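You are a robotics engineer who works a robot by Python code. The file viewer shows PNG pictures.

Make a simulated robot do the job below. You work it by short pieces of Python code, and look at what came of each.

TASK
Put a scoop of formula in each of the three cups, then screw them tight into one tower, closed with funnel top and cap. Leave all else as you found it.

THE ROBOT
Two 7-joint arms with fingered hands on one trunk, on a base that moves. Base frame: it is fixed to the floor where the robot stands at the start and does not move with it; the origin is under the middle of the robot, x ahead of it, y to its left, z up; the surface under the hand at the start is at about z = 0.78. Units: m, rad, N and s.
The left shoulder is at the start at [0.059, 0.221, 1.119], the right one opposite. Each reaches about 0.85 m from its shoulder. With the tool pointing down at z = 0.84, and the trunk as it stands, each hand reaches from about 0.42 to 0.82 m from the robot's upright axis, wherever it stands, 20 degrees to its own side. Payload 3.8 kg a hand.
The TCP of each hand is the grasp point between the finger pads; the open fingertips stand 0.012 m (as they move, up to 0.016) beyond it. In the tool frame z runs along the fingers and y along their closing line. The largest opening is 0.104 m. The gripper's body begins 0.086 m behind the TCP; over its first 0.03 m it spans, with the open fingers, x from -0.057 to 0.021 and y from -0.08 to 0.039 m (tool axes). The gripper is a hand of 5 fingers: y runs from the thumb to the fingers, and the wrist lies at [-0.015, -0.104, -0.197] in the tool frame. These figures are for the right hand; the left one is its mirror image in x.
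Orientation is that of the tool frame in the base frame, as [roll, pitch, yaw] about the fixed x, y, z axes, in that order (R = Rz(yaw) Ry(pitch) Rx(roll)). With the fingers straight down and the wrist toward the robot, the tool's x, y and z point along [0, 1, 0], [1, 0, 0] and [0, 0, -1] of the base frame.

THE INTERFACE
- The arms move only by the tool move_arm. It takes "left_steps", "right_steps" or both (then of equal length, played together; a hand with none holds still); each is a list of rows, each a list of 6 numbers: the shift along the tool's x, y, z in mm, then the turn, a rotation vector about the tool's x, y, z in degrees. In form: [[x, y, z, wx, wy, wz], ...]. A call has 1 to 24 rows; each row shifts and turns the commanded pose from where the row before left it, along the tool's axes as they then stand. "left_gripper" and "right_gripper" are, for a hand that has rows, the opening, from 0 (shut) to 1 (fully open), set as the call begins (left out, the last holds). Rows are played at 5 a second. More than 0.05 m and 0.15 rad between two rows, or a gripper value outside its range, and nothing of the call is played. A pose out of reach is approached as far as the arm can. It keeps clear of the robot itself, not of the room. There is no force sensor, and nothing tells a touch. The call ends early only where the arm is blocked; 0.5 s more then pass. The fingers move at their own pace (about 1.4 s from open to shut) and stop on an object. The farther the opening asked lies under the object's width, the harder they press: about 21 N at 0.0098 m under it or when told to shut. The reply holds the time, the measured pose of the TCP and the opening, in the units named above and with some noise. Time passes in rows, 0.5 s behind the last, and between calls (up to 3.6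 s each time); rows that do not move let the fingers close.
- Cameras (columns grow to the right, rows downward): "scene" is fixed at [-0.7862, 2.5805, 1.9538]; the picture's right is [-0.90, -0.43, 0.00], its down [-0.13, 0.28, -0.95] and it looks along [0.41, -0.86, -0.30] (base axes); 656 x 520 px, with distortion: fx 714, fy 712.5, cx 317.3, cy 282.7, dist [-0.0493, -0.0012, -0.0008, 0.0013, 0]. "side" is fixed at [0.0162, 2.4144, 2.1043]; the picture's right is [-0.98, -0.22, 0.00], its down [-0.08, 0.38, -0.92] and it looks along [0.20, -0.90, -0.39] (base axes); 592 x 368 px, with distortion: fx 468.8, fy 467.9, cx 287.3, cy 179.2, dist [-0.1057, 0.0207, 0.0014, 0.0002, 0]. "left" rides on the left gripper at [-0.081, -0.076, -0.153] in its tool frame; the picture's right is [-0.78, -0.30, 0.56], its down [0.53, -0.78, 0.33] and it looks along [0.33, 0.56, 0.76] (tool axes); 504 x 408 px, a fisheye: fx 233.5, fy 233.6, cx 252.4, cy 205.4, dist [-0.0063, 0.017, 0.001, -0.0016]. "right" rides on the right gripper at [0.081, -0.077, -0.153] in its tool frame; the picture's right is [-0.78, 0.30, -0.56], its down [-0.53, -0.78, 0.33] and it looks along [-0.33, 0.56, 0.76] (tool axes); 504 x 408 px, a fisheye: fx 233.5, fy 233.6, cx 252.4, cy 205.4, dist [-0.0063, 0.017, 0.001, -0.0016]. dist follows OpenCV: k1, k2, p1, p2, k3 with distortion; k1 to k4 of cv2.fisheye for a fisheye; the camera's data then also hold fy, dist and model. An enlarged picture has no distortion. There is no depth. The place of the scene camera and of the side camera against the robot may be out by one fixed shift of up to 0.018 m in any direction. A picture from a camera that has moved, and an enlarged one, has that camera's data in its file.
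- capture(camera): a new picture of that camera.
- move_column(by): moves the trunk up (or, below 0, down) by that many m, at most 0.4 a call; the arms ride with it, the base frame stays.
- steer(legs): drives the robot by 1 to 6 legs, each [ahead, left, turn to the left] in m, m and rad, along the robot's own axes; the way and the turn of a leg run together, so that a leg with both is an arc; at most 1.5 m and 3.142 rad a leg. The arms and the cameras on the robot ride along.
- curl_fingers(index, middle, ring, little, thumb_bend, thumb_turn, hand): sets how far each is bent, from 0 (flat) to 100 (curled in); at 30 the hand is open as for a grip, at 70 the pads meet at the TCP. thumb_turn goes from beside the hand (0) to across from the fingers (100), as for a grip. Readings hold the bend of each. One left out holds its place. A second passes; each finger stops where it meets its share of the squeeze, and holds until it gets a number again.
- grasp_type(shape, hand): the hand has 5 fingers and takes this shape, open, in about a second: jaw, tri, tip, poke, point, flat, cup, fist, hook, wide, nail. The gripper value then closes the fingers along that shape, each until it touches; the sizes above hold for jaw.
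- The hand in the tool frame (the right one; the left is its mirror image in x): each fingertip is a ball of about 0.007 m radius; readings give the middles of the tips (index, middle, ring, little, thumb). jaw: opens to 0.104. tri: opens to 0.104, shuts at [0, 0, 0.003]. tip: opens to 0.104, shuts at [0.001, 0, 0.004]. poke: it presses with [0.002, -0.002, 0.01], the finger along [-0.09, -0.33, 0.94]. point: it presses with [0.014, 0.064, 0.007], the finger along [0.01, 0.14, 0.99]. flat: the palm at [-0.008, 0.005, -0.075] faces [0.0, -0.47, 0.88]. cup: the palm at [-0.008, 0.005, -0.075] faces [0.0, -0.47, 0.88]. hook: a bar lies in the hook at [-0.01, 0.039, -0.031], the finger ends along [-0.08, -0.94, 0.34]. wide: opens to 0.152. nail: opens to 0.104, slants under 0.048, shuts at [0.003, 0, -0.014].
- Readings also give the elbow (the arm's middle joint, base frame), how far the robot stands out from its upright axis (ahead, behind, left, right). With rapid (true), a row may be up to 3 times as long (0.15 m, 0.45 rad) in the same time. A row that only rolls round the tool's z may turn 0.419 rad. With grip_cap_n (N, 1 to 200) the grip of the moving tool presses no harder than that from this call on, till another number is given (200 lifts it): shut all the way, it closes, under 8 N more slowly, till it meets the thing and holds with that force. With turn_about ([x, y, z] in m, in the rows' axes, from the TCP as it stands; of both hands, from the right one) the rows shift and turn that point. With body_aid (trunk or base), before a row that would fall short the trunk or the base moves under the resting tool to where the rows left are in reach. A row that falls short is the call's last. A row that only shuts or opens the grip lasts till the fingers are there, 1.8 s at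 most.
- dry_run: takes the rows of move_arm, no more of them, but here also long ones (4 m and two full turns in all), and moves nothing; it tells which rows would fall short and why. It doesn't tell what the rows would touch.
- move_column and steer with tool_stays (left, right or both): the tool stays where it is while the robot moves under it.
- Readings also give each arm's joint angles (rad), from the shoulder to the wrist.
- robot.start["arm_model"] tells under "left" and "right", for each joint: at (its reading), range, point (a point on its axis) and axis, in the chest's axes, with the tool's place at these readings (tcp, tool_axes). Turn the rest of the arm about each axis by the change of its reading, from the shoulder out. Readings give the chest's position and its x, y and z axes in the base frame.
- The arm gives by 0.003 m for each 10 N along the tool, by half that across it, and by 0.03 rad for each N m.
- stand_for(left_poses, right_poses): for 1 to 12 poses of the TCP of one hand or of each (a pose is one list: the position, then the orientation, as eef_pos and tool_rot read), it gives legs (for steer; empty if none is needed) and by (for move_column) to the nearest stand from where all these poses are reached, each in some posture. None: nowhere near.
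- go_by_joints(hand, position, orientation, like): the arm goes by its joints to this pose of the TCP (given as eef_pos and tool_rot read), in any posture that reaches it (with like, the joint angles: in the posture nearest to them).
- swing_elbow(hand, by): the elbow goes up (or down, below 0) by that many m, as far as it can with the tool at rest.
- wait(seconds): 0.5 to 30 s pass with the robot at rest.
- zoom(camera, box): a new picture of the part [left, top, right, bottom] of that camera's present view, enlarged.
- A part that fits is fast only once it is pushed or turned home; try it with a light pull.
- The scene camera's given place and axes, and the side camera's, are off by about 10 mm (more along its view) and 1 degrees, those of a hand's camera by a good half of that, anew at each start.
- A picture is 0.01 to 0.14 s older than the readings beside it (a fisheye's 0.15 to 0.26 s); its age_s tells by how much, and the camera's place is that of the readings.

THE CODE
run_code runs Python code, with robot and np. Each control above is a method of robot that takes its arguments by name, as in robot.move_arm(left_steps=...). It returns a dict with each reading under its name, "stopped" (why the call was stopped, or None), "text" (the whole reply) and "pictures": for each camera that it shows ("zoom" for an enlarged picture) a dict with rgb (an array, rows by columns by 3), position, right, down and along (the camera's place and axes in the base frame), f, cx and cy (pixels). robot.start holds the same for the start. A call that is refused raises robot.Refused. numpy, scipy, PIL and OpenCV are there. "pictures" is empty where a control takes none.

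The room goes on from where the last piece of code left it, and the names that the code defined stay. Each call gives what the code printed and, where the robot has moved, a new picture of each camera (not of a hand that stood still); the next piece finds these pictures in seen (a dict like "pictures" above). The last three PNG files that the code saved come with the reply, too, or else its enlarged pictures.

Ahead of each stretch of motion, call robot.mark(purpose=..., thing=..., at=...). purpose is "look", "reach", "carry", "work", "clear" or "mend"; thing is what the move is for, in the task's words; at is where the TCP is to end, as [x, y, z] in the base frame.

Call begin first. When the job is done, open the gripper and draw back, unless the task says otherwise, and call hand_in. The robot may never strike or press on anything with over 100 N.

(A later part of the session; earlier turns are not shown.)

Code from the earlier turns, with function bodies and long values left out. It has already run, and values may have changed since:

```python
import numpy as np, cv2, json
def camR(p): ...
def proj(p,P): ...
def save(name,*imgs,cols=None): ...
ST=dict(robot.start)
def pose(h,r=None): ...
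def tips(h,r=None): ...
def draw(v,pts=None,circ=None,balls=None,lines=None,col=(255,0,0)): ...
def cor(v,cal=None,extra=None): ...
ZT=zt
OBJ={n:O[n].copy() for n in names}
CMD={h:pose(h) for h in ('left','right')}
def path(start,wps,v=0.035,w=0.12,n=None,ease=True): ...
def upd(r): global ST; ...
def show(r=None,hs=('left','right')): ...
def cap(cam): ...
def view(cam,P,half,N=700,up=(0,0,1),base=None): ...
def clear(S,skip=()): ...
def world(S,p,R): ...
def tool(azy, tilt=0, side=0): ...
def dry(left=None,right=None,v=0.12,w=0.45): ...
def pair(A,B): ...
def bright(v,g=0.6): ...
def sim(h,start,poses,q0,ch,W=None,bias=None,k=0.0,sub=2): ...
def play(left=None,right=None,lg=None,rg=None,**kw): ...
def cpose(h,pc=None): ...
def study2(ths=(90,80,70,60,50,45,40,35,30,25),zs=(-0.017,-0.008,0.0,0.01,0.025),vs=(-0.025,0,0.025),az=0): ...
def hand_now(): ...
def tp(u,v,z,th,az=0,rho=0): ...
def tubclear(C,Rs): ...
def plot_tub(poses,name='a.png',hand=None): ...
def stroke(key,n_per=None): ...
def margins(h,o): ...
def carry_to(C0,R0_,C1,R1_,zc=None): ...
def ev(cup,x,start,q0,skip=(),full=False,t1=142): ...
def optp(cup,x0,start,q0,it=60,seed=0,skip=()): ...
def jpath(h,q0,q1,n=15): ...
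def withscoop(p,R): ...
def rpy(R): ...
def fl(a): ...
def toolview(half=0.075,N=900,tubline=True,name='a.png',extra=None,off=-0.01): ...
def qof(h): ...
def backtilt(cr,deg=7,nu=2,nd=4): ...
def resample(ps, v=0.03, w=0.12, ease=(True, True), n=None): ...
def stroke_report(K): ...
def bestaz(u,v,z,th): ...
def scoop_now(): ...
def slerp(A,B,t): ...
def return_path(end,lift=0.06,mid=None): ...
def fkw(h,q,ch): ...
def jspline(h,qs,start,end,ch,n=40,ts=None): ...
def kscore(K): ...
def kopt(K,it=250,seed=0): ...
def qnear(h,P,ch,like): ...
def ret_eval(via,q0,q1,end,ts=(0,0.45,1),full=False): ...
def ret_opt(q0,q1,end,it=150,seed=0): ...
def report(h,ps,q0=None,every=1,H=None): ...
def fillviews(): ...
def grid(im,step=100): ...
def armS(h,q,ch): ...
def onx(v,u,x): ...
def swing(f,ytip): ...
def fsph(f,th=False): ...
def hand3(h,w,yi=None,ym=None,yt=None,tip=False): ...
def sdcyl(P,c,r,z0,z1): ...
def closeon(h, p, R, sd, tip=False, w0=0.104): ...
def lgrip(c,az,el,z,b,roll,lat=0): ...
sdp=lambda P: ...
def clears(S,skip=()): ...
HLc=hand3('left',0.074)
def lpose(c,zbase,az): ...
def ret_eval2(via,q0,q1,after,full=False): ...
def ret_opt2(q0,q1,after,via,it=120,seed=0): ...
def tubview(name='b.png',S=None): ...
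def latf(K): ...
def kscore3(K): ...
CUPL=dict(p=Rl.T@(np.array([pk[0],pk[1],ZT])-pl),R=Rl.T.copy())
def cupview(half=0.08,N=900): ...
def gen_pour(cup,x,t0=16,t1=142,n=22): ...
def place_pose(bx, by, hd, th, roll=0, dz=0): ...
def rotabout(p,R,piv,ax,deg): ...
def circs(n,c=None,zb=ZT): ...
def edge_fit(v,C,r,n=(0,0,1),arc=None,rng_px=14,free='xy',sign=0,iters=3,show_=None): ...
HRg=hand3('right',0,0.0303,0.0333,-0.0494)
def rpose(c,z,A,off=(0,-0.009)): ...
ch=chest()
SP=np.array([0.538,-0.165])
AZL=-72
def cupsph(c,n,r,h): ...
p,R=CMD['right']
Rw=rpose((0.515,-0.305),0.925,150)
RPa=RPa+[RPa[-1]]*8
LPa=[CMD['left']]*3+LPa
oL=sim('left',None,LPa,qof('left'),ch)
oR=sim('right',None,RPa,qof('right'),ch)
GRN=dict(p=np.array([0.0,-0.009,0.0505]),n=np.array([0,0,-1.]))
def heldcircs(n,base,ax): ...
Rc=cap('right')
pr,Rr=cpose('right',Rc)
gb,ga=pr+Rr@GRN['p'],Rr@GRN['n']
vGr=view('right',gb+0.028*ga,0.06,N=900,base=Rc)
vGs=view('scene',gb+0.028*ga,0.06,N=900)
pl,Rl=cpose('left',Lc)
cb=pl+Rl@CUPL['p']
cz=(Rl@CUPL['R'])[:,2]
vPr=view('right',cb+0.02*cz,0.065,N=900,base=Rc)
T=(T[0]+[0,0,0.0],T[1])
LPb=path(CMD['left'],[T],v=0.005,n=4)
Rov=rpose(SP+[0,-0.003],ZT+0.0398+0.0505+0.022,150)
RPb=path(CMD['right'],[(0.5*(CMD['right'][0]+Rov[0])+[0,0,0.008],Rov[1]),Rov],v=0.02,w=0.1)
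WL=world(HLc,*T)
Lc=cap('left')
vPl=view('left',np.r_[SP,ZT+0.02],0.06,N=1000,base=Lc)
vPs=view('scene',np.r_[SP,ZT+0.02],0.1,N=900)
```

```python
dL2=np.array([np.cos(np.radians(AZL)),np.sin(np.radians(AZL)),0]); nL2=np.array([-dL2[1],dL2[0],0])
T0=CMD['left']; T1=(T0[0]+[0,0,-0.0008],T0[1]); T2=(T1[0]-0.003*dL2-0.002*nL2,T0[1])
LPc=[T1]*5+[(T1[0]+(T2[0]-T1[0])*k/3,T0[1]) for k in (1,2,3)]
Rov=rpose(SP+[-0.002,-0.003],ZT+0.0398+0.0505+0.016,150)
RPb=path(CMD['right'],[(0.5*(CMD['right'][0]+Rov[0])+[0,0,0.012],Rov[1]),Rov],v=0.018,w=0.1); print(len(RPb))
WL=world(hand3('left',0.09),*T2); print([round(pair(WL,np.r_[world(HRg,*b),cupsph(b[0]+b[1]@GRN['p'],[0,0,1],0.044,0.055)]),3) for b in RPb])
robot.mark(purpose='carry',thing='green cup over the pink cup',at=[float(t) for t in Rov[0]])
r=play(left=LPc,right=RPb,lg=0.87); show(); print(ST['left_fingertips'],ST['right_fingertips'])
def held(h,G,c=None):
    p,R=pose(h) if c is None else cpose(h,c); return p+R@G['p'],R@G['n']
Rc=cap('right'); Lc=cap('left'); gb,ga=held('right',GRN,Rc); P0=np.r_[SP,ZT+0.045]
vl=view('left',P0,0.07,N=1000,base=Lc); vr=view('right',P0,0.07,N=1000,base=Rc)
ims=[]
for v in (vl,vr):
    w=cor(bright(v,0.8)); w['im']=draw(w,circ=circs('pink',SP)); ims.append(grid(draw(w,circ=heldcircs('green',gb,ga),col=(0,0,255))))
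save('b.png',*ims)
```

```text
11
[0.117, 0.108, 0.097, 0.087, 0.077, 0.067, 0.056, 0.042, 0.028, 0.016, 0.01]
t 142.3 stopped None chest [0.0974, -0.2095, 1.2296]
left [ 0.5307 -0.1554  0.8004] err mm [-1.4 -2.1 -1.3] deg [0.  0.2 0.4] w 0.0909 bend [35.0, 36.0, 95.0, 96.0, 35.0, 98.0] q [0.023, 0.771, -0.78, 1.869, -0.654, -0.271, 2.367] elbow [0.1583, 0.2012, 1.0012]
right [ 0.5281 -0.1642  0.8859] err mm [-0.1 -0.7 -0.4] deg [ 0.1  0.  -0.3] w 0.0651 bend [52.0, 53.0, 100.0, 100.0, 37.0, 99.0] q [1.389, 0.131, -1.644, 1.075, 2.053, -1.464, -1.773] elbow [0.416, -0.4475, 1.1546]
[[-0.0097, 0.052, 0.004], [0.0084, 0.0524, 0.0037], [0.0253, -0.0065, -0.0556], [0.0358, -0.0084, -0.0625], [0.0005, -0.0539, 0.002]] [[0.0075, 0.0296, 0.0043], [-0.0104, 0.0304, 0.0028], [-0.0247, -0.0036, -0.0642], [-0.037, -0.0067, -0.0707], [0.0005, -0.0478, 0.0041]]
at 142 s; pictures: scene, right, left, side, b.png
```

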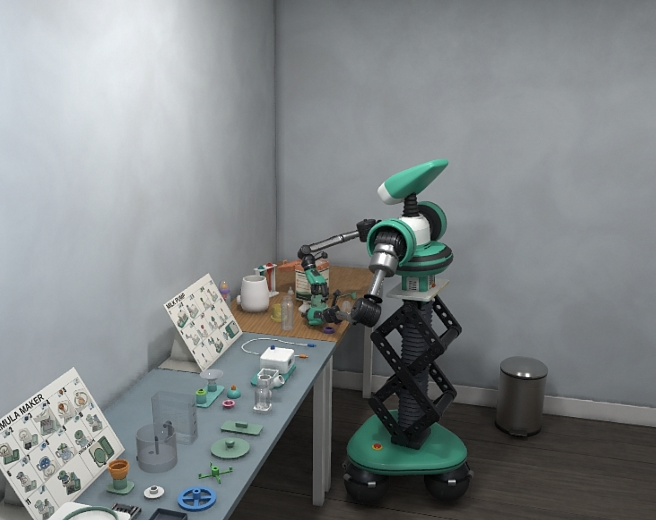

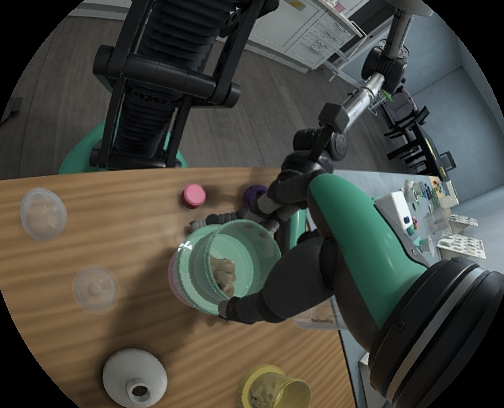

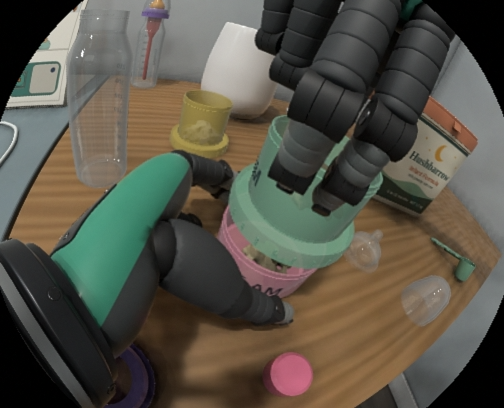

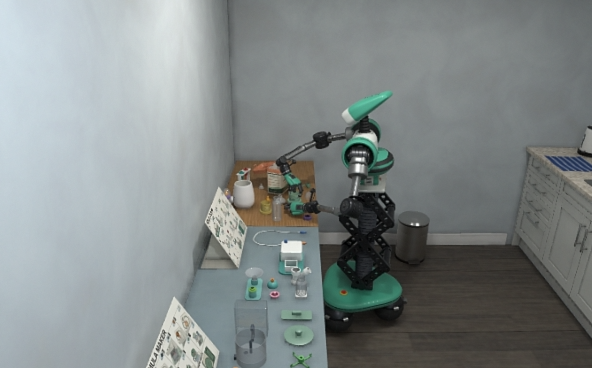

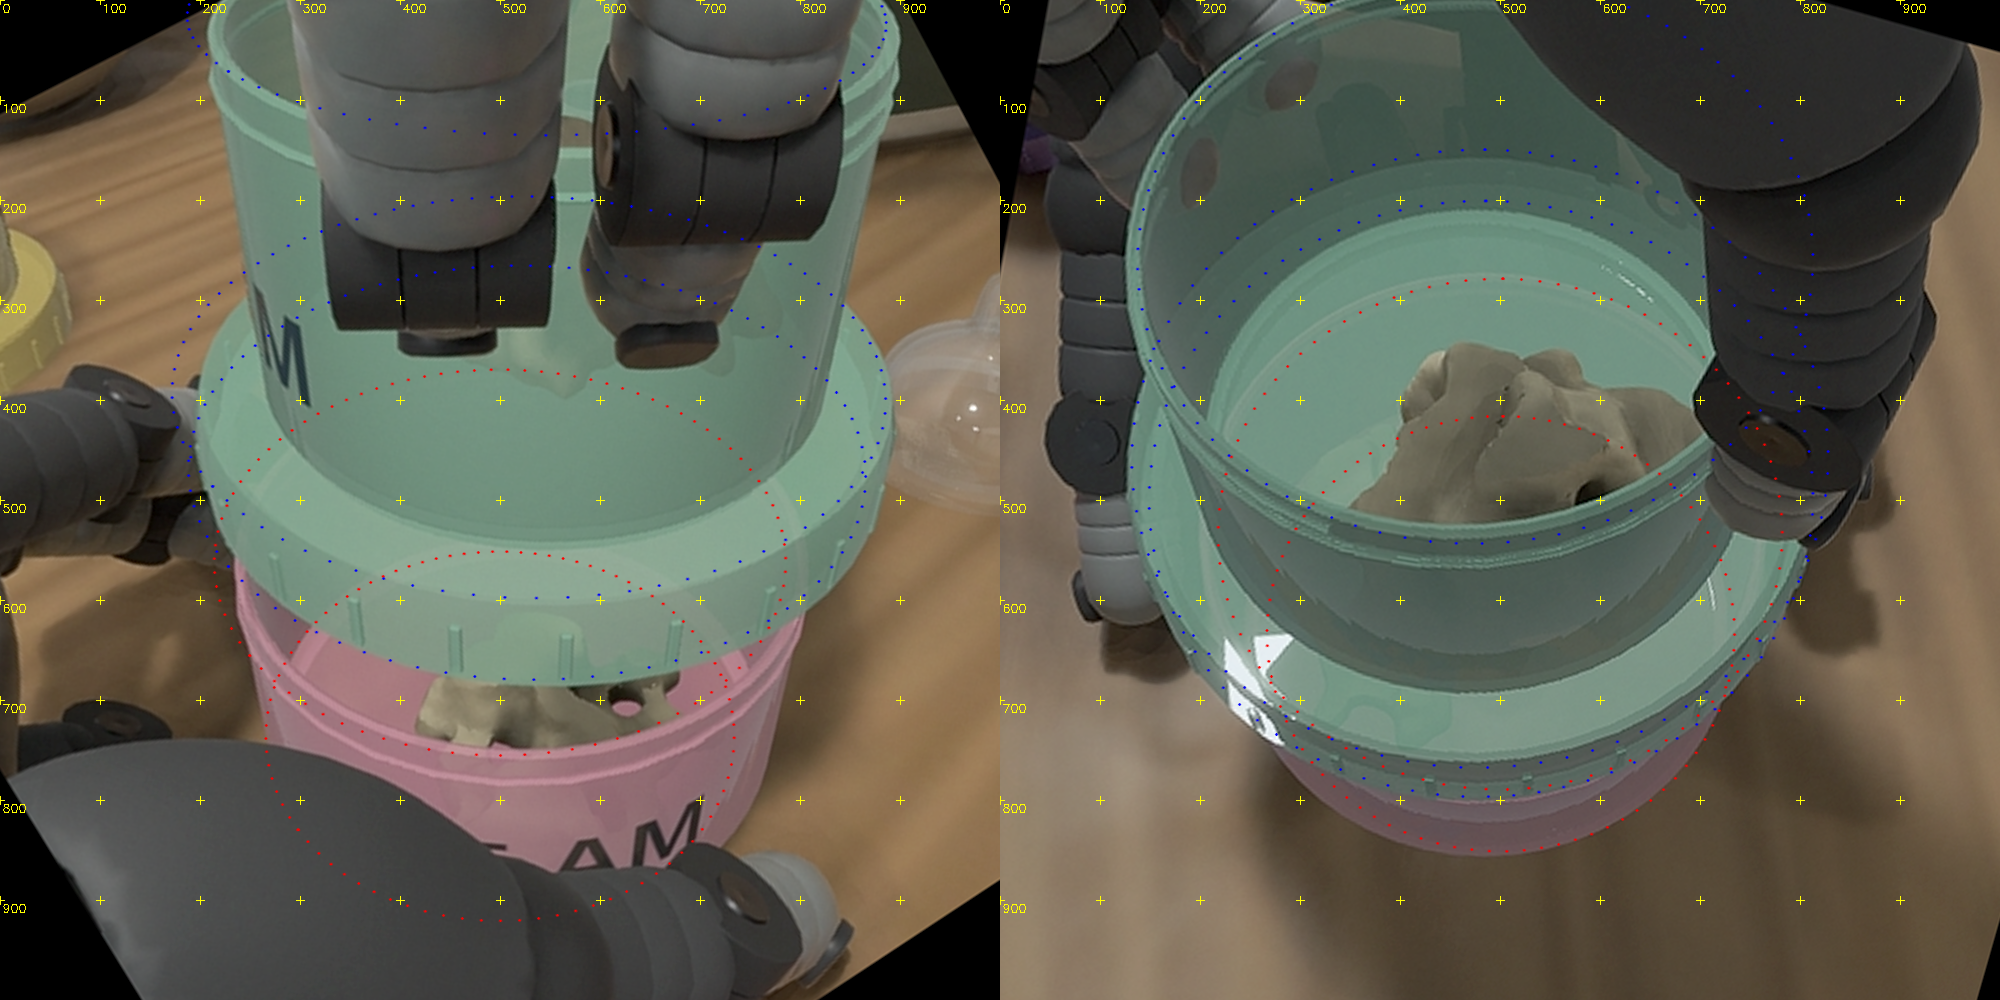

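```python
PK=SP+[-0.0003,-0.0006]
def aim(h,G,base,R):
    # command that puts the held thing's base point at `base`, allowing for the present tracking error
    err=pose(h)[0]-CMD[h][0]; return np.array(base)-R@G['p']-err,R
T=aim('right',GRN,np.r_[PK,ZT+0.0398+0.002],tool(150)); print(T[0]-CMD['right'][0])
robot.mark(purpose='carry',thing='green cup onto the pink cup',at=[float(t) for t in T[0]])
r=play(right=path(CMD['right'],[T],v=0.006,n=4)); show()
def jointviews(lower,lc,lz,upper,G,half=0.06,N=1000,dz=0.0,name='b.png',cams=('left','right')):
    cs={c:cap(c) for c in set(cams)|{'right'}}; gb,ga=held('right',G,cs['right']); P0=np.r_[lc,lz+OBJ[lower][2]+dz]; ims=[]; vs=[]
    for c in cams:
        v=view(c,P0,half,N=N,base=cs[c]); w=cor(bright(v,0.8)); w['im']=draw(w,circ=circs(lower,lc,lz)); ims.append(grid(draw(w,circ=heldcircs(upper,gb,ga),col=(0,0,255)))); vs.append(v)
    save(name,*ims); print('held base',np.round(gb,4)); return vs
vs=jointviews('pink',PK,ZT,'green',GRN)
```

```text
[ 0.0018  0.0031 -0.0136]
t 143.6 stopped None chest [0.0974, -0.2095, 1.2296]
left [ 0.5309 -0.155   0.8005] err mm [-1.2 -1.7 -1.2] deg [0.1 0.2 0.3] w 0.091 bend [35.0, 36.0, 95.0, 96.0, 35.0, 98.0] q [0.024, 0.773, -0.78, 1.869, -0.651, -0.272, 2.367] elbow [0.1547, 0.1996, 1.009]
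right [ 0.5303 -0.1614  0.8738] err mm [ 0.3 -1.   1.1] deg [ 0.1  0.  -0.3] w 0.0657 bend [52.0, 53.0, 100.0, 100.0, 36.0, 99.0] q [1.367, 0.105, -1.648, 1.03, 2.039, -1.457, -1.798] elbow [0.4121, -0.4389, 1.1482]
held base [ 0.5377 -0.1639  0.8235]
at 144 s; pictures: scene, right, side, b.png
```

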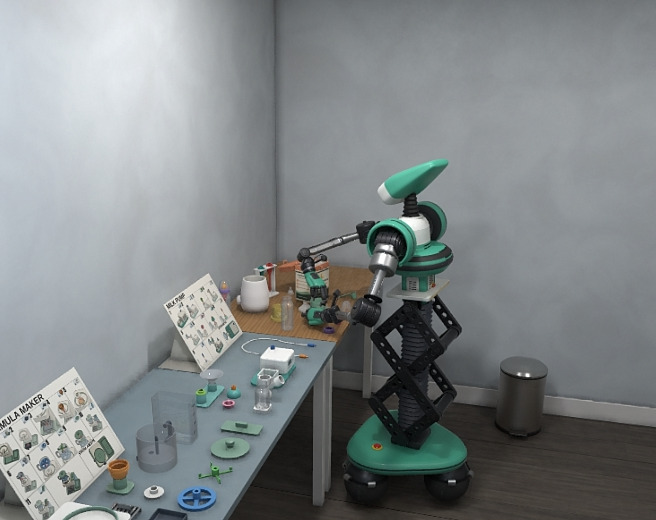

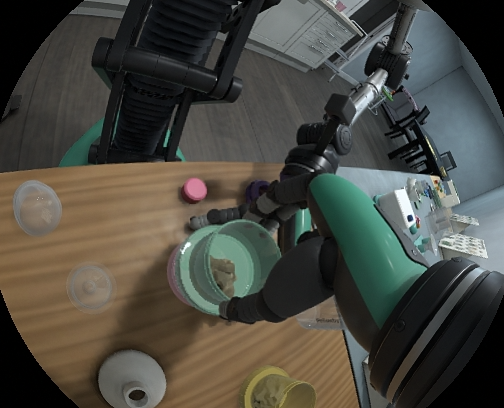

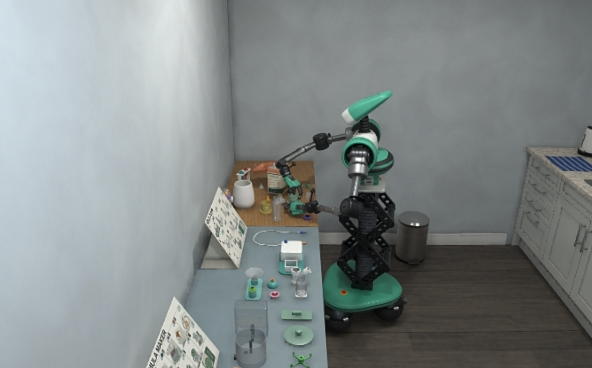

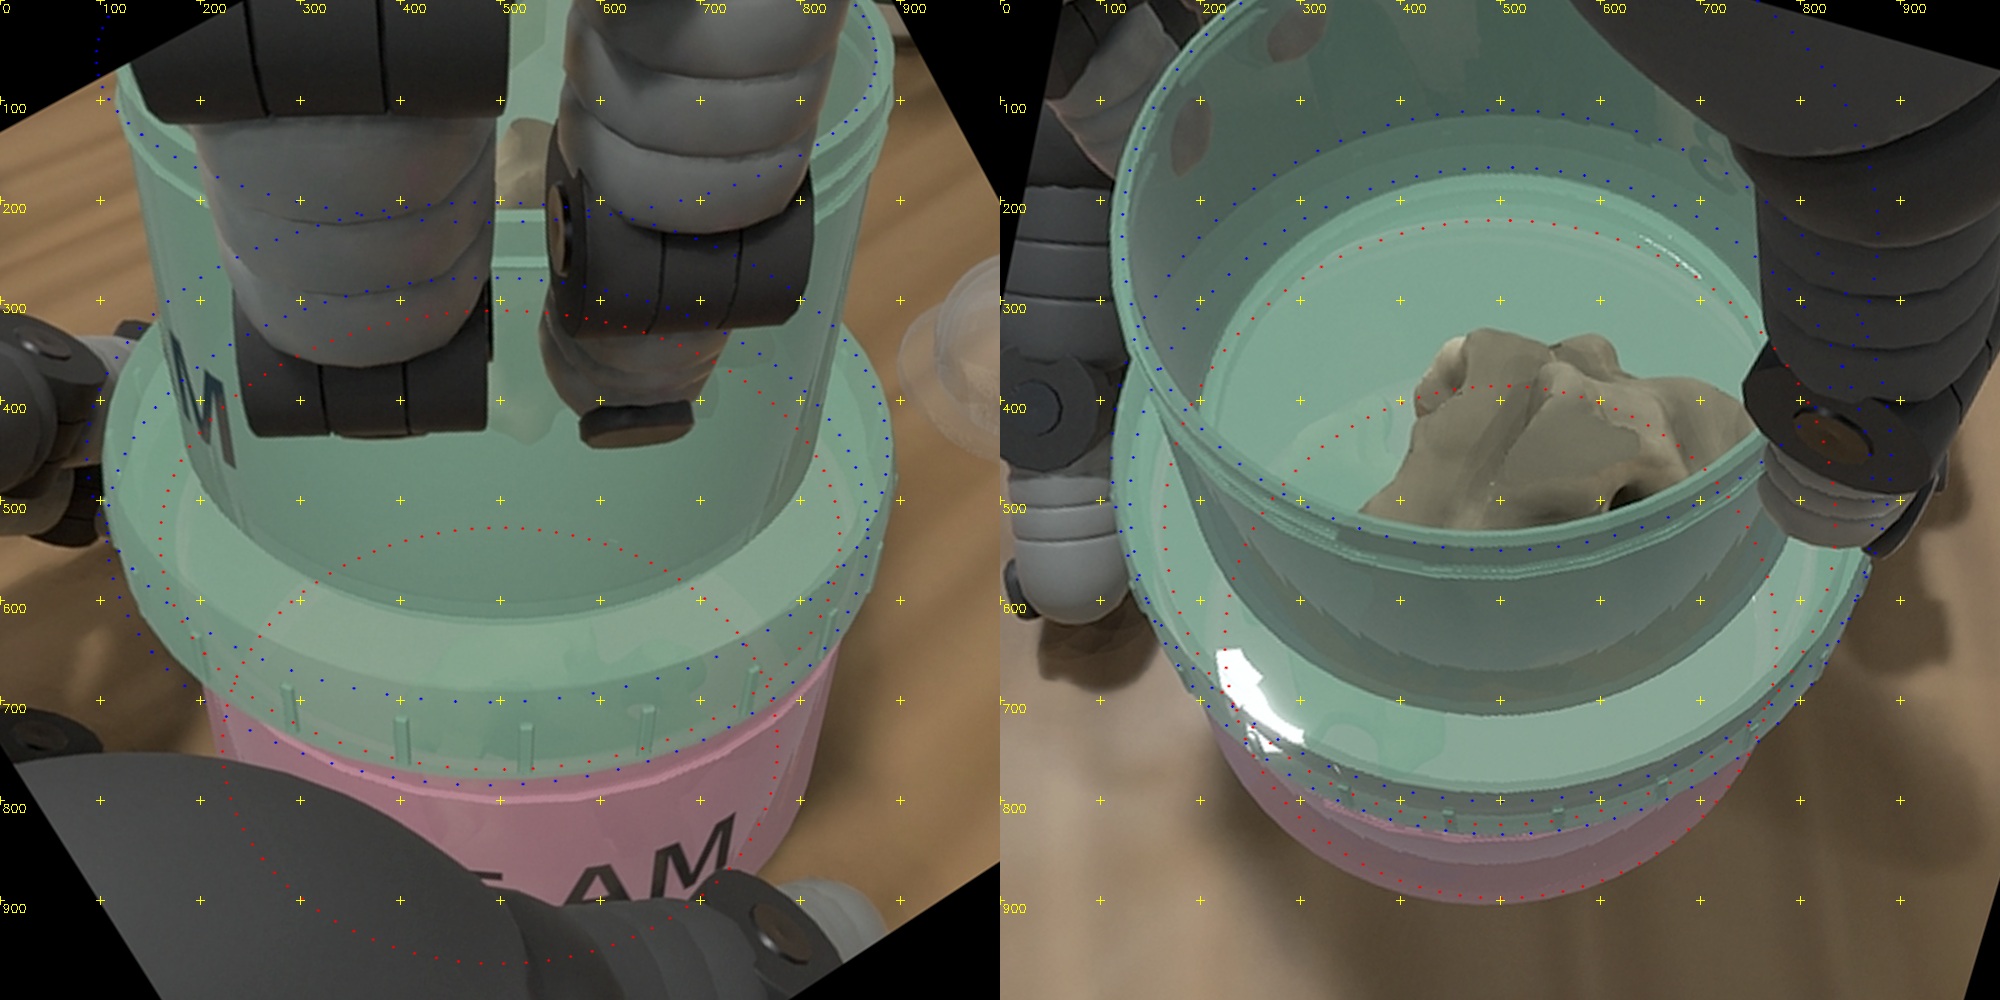

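```python
def hsvmask(v,kind):
    lab=cv2.cvtColor(cv2.GaussianBlur(v['rgb'],(0,0),1.5),cv2.COLOR_RGB2LAB).astype(int); L,a,b=lab[...,0],lab[...,1]-128,lab[...,2]-128
    if kind=='green': return a<-3
    if kind=='pink': return (a>5)&(b<7)
    if kind=='yellow': return (b>18)&(a<2)
    if kind=='white': return (L>110)&(np.abs(a)<6)&(np.abs(b)<9)
def mids(v,kind,rows):
    m=hsvmask(v,kind); o=[]
    for y in rows:
        x=np.flatnonzero(m[y]); 
        if len(x): o.append((y,x.min(),x.max(),(x.min()+x.max())/2))
    return o
print(mids(vs[0],'green',range(440,760,40))); print(mids(vs[0],'pink',range(700,860,20)))
print(mids(vs[1],'green',range(580,820,30))); print(mids(vs[1],'pink',range(740,900,20)))
for v in vs: w=cor(v); print(np.round(camR(w),3)[0],w['f']/np.linalg.norm(w['position']-np.r_[PK,0.82]),proj(w,np.r_[PK,0.82]),proj(w,np.r_[PK,0.78]))
```

```text
[(440, np.int64(101), np.int64(893), np.float64(497.0)), (480, np.int64(101), np.int64(897), np.float64(499.0)), (520, np.int64(105), np.int64(886), np.float64(495.5)), (560, np.int64(121), np.int64(879), np.float64(500.0)), (600, np.int64(135), np.int64(863), np.float64(499.0)), (640, np.int64(160), np.int64(836), np.float64(498.0)), (680, np.int64(197), np.int64(798), np.float64(497.5)), (720, np.int64(262), np.int64(741), np.float64(501.5))]
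[(700, np.int64(206), np.int64(825), np.float64(515.5)), (720, np.int64(211), np.int64(820), np.float64(515.5)), (740, np.int64(217), np.int64(817), np.float64(517.0)), (760, np.int64(229), np.int64(812), np.float64(520.5)), (780, np.int64(302), np.int64(808), np.float64(555.0)), (800, np.int64(354), np.int64(800), np.float64(577.0)), (820, np.int64(393), np.int64(791), np.float64(592.0)), (840, np.int64(424), np.int64(780), np.float64(602.0))]
[(580, np.int64(127), np.int64(867), np.float64(497.0)), (610, np.int64(141), np.int64(851), np.float64(496.0)), (640, np.int64(159), np.int64(838), np.float64(498.5)), (670, np.int64(176), np.int64(821), np.float64(498.5)), (700, np.int64(200), np.int64(796), np.float64(498.0)), (730, np.int64(228), np.int64(767), np.float64(497.5)), (760, np.int64(263), np.int64(729), np.float64(496.0)), (790, np.int64(315), np.int64(680), np.float64(497.5))]
[(740, np.int64(217), np.int64(232), np.float64(224.5)), (760, np.int64(228), np.int64(746), np.float64(487.0)), (780, np.int64(242), np.int64(733), np.float64(487.5)), (800, np.int64(255), np.int64(717), np.float64(486.0)), (820, np.int64(275), np.int64(698), np.float64(486.5)), (840, np.int64(298), np.int64(675), np.float64(486.5)), (860, np.int64(328), np.int64(646), np.float64(487.0)), (880, np.int64(367), np.int64(605), np.float64(486.0))]
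[-0.535 -0.845 -0.   ] 8340.734445524498 [[499.4999 498.0772]] [[499.5165 713.9435]]
[ 0.991  0.132 -0.002] 8340.589670317902 [[499.4954 498.6639]] [[500.1939 625.8562]]
at 144 s; pictures: none, as the robot has not moved
```

```python
def offs(vs,dpx,ppm):
    A=np.array([camR(cor(v))[0,:2] for v in vs]); return np.linalg.solve(A,np.array(dpx)/np.array(ppm))/1000
d=offs(vs,[18,-11],[8.4,7.6]); print(d)
p,R=CMD['right']; p1=p+np.r_[d,0]
P=[(p1+[0,0,-0.0005],R),(p1+[0,0,-0.003],R),(p1+[0,0,-0.006],R),(p1+[0,0,-0.0085],R)]
robot.mark(purpose='carry',thing='green cup onto the pink cup',at=[float(t) for t in P[-1][0]])
r=play(right=P); show(); print(ST['right_fingertips'])
PK=PK+[-0.001,-0.001]
vs=jointviews('pink',PK,ZT,'green',GRN)
```

```text
[-0.0012 -0.0018]
t 144.8 stopped None chest [0.0971, -0.2097, 1.2296]
left [ 0.5306 -0.1553  0.8009] err mm [-1.5 -2.  -0.8] deg [0.2 0.1 0.3] w 0.091 bend [35.0, 36.0, 95.0, 96.0, 35.0, 98.0] q [0.024, 0.773, -0.78, 1.869, -0.653, -0.272, 2.367] elbow [0.1547, 0.1996, 1.009]
right [ 0.529  -0.1638  0.8655] err mm [ 0.2 -1.6  1.3] deg [ 0.2  0.1 -0.3] w 0.0652 bend [52.0, 52.0, 100.0, 100.0, 36.0, 100.0] q [1.351, 0.106, -1.649, 1.023, 2.03, -1.452, -1.808] elbow [0.4124, -0.4371, 1.1442]
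[[0.01, 0.0298, 0.0045], [-0.0094, 0.0302, 0.0042], [-0.0247, -0.0036, -0.0642], [-0.037, -0.0067, -0.0707], [-0.0007, -0.0466, 0.004]]
held base [ 0.5354 -0.166   0.8159]
at 145 s; pictures: scene, right, side, b.png
```

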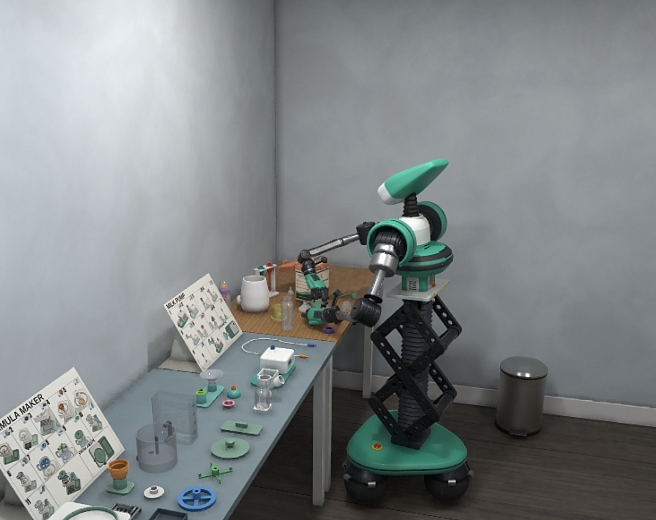

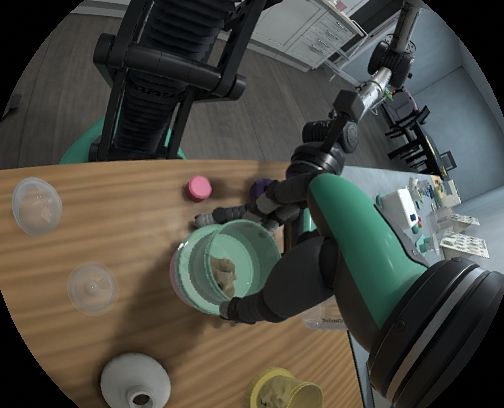

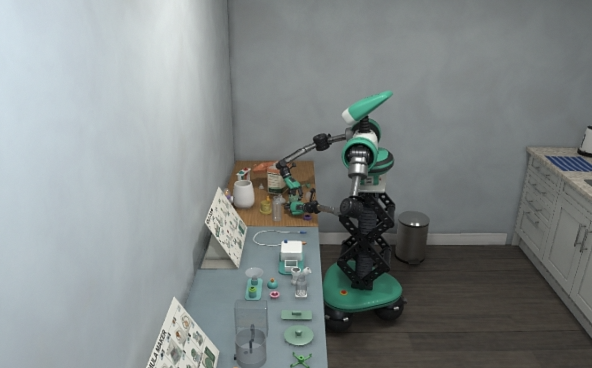

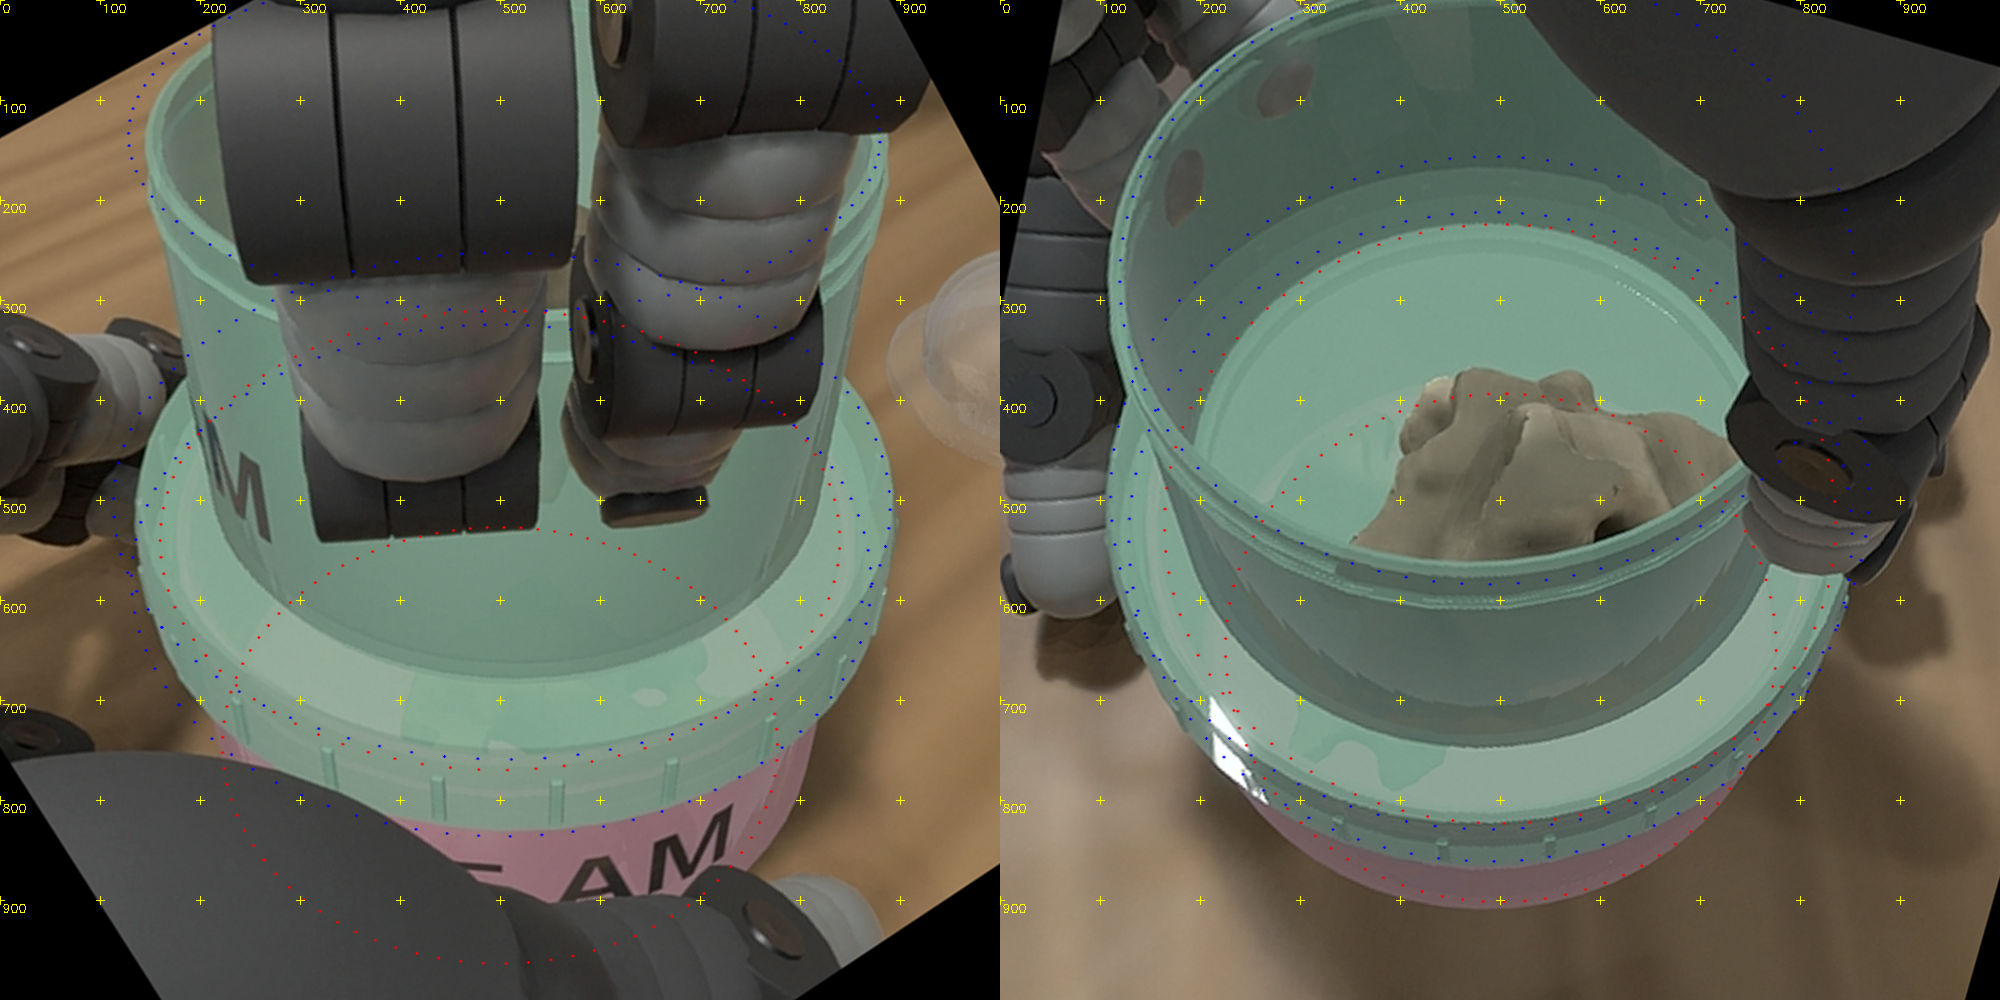

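```python
p,R=CMD['right']; P=[(p+[0,0,-0.0015],R),(p+[0,0,-0.003],R)]
robot.mark(purpose='work',thing='seat the green cup on the pink cup and hold the pink cup',at=[float(t) for t in P[-1][0]])
r=play(left=[(CMD['left'][0]+[0,0,0.0005],CMD['left'][1])]*2,right=P,grip_cap_n=200); show()
r=robot.curl_fingers(index=28,middle=70,thumb_bend=70,hand='left'); upd(r); show(); print(ST['left_fingertips'],np.round(tips('left')-np.r_[PK,ZT],4),ST['right_fingertips'])
vs=jointviews('pink',PK,ZT,'green',GRN,half=0.075)
```

```text
t 146.0 stopped None chest [0.0969, -0.2089, 1.231]
left [ 0.5312 -0.1555  0.8022] err mm [-0.9 -2.2 -0. ] deg [0.2 0.  0.3] w 0.091 bend [35.0, 36.0, 95.0, 96.0, 35.0, 98.0] q [0.024, 0.773, -0.78, 1.869, -0.653, -0.272, 2.367] elbow [0.1547, 0.1996, 1.009]
right [ 0.5284 -0.1621  0.8641] err mm [-0.4  0.1  2.9] deg [ 0.2  0.1 -0.3] w 0.0647 bend [52.0, 53.0, 100.0, 100.0, 36.0, 99.0] q [1.347, 0.103, -1.648, 1.018, 2.028, -1.452, -1.812] elbow [0.4138, -0.4398, 1.1436]
t 147.2 stopped None chest [0.0962, -0.21, 1.2308]
left [ 0.5275 -0.1554  0.8019] err mm [-4.6 -2.1 -0.3] deg [-0. -0.  0.] w 0.0793 bend [32.0, 38.0, 95.0, 96.0, 36.0, 99.0] q [0.019, 0.777, -0.778, 1.876, -0.656, -0.269, 2.367] elbow [0.1587, 0.2029, 1.0059]
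right [ 0.5304 -0.1629  0.8641] err mm [ 1.6 -0.7  2.9] deg [ 0.2 -0.1 -0.3] w 0.0623 bend [54.0, 54.0, 100.0, 100.0, 40.0, 99.0] q [1.349, 0.103, -1.648, 1.011, 2.026, -1.452, -1.815] elbow [0.4133, -0.4393, 1.1435]
[[-0.0061, 0.057, 0.0031], [0.0157, 0.0454, 0.0084], [0.0253, -0.0065, -0.0556], [0.0358, -0.0084, -0.0625], [-0.0011, -0.0372, 0.0056]] [[ 0.0469  0.0193  0.0311]
 [ 0.036   0.0243  0.0089]
 [-0.0312  0.0679  0.0304]
 [-0.0354  0.0787  0.0252]
 [-0.0436 -0.003   0.016 ]] [[0.0096, 0.0282, 0.004], [-0.0102, 0.0285, 0.003], [-0.0247, -0.0036, -0.0642], [-0.037, -0.0067, -0.0707], [-0.0007, -0.049, 0.0031]]
held base [ 0.5371 -0.1667  0.8153]
at 147 s; pictures: scene, left, side, b.png
```

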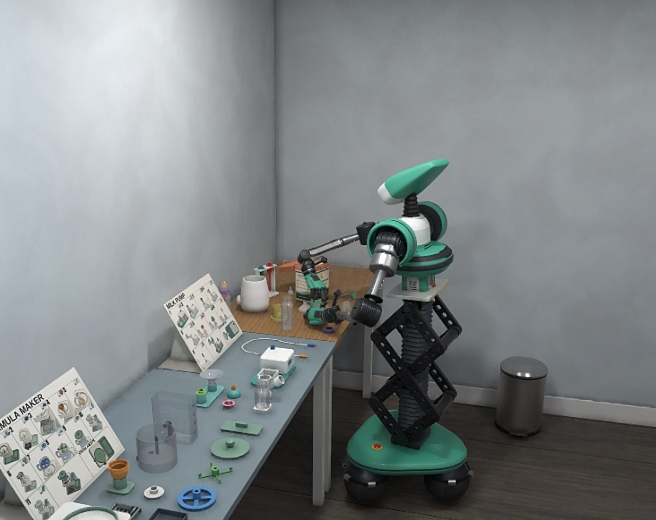

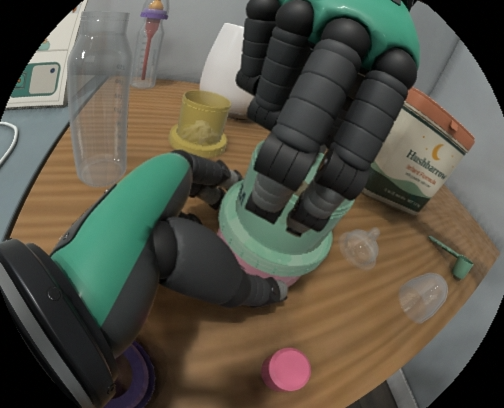

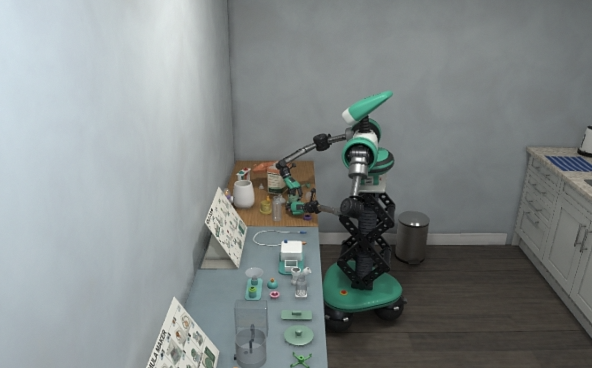

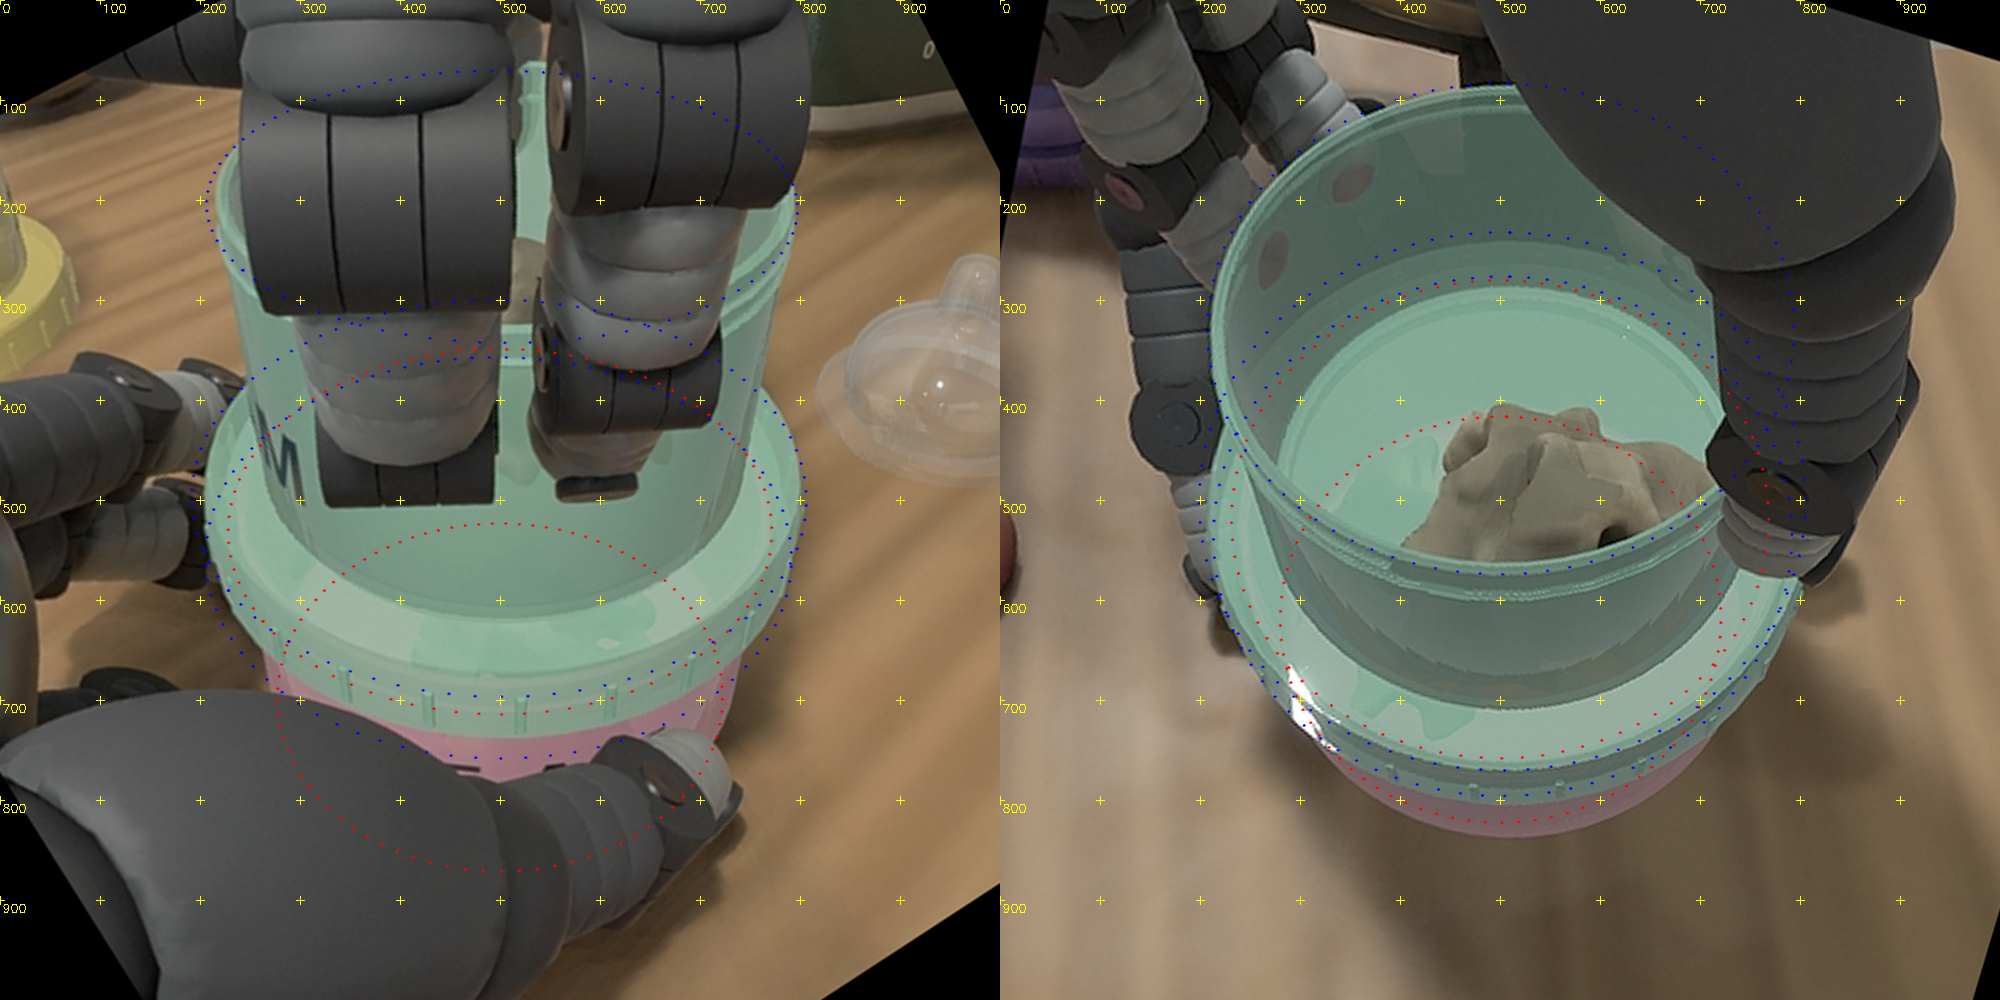

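```python
r=robot.capture(camera='left'); print(r['text'][:1500])
```

```text
taken
at 147 s; pictures: none, as the robot has not moved
```

```python
p,R=CMD['left']; P=[(p-0.0025*nL2,R),(p-0.005*nL2,R)]
robot.mark(purpose='work',thing='hold the pink cup',at=[float(t) for t in P[-1][0]])
r=play(left=P); show(); print(ST['left_fingertips'],np.round(tips('left')-np.r_[PK,ZT],4),ST['right_fingertips'])
vs=jointviews('pink',PK,ZT,'green',GRN,half=0.075)
```

```text
t 148.0 stopped None chest [0.0966, -0.2095, 1.2327]
left [ 0.5252 -0.156   0.8036] err mm [-2.1 -1.2  1.4] deg [0.2 0.1 0.1] w 0.0822 bend [28.0, 36.0, 95.0, 96.0, 36.0, 99.0] q [0.003, 0.777, -0.771, 1.887, -0.663, -0.276, 2.365] elbow [0.1521, 0.2022, 1.0042]
right [ 0.5306 -0.1629  0.864 ] err mm [ 1.8 -0.7  2.8] deg [ 0.2 -0.  -0.3] w 0.0624 bend [54.0, 54.0, 100.0, 100.0, 40.0, 99.0] q [1.349, 0.103, -1.648, 1.012, 2.028, -1.452, -1.813] elbow [0.4144, -0.4387, 1.1494]
[[-0.0075, 0.0634, 0.0011], [0.0166, 0.0491, 0.0084], [0.0253, -0.0065, -0.0556], [0.0358, -0.0084, -0.0625], [-0.0009, -0.0341, 0.0057]] [[ 0.0503  0.0211  0.0356]
 [ 0.0371  0.0252  0.0102]
 [-0.0336  0.0672  0.0324]
 [-0.0378  0.0781  0.0272]
 [-0.0428 -0.0028  0.0178]] [[0.0096, 0.0282, 0.004], [-0.0102, 0.0285, 0.003], [-0.0247, -0.0036, -0.0642], [-0.037, -0.0067, -0.0707], [-0.0007, -0.049, 0.0031]]
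held base [ 0.5373 -0.1667  0.8153]
at 148 s; pictures: scene, left, side, b.png
```

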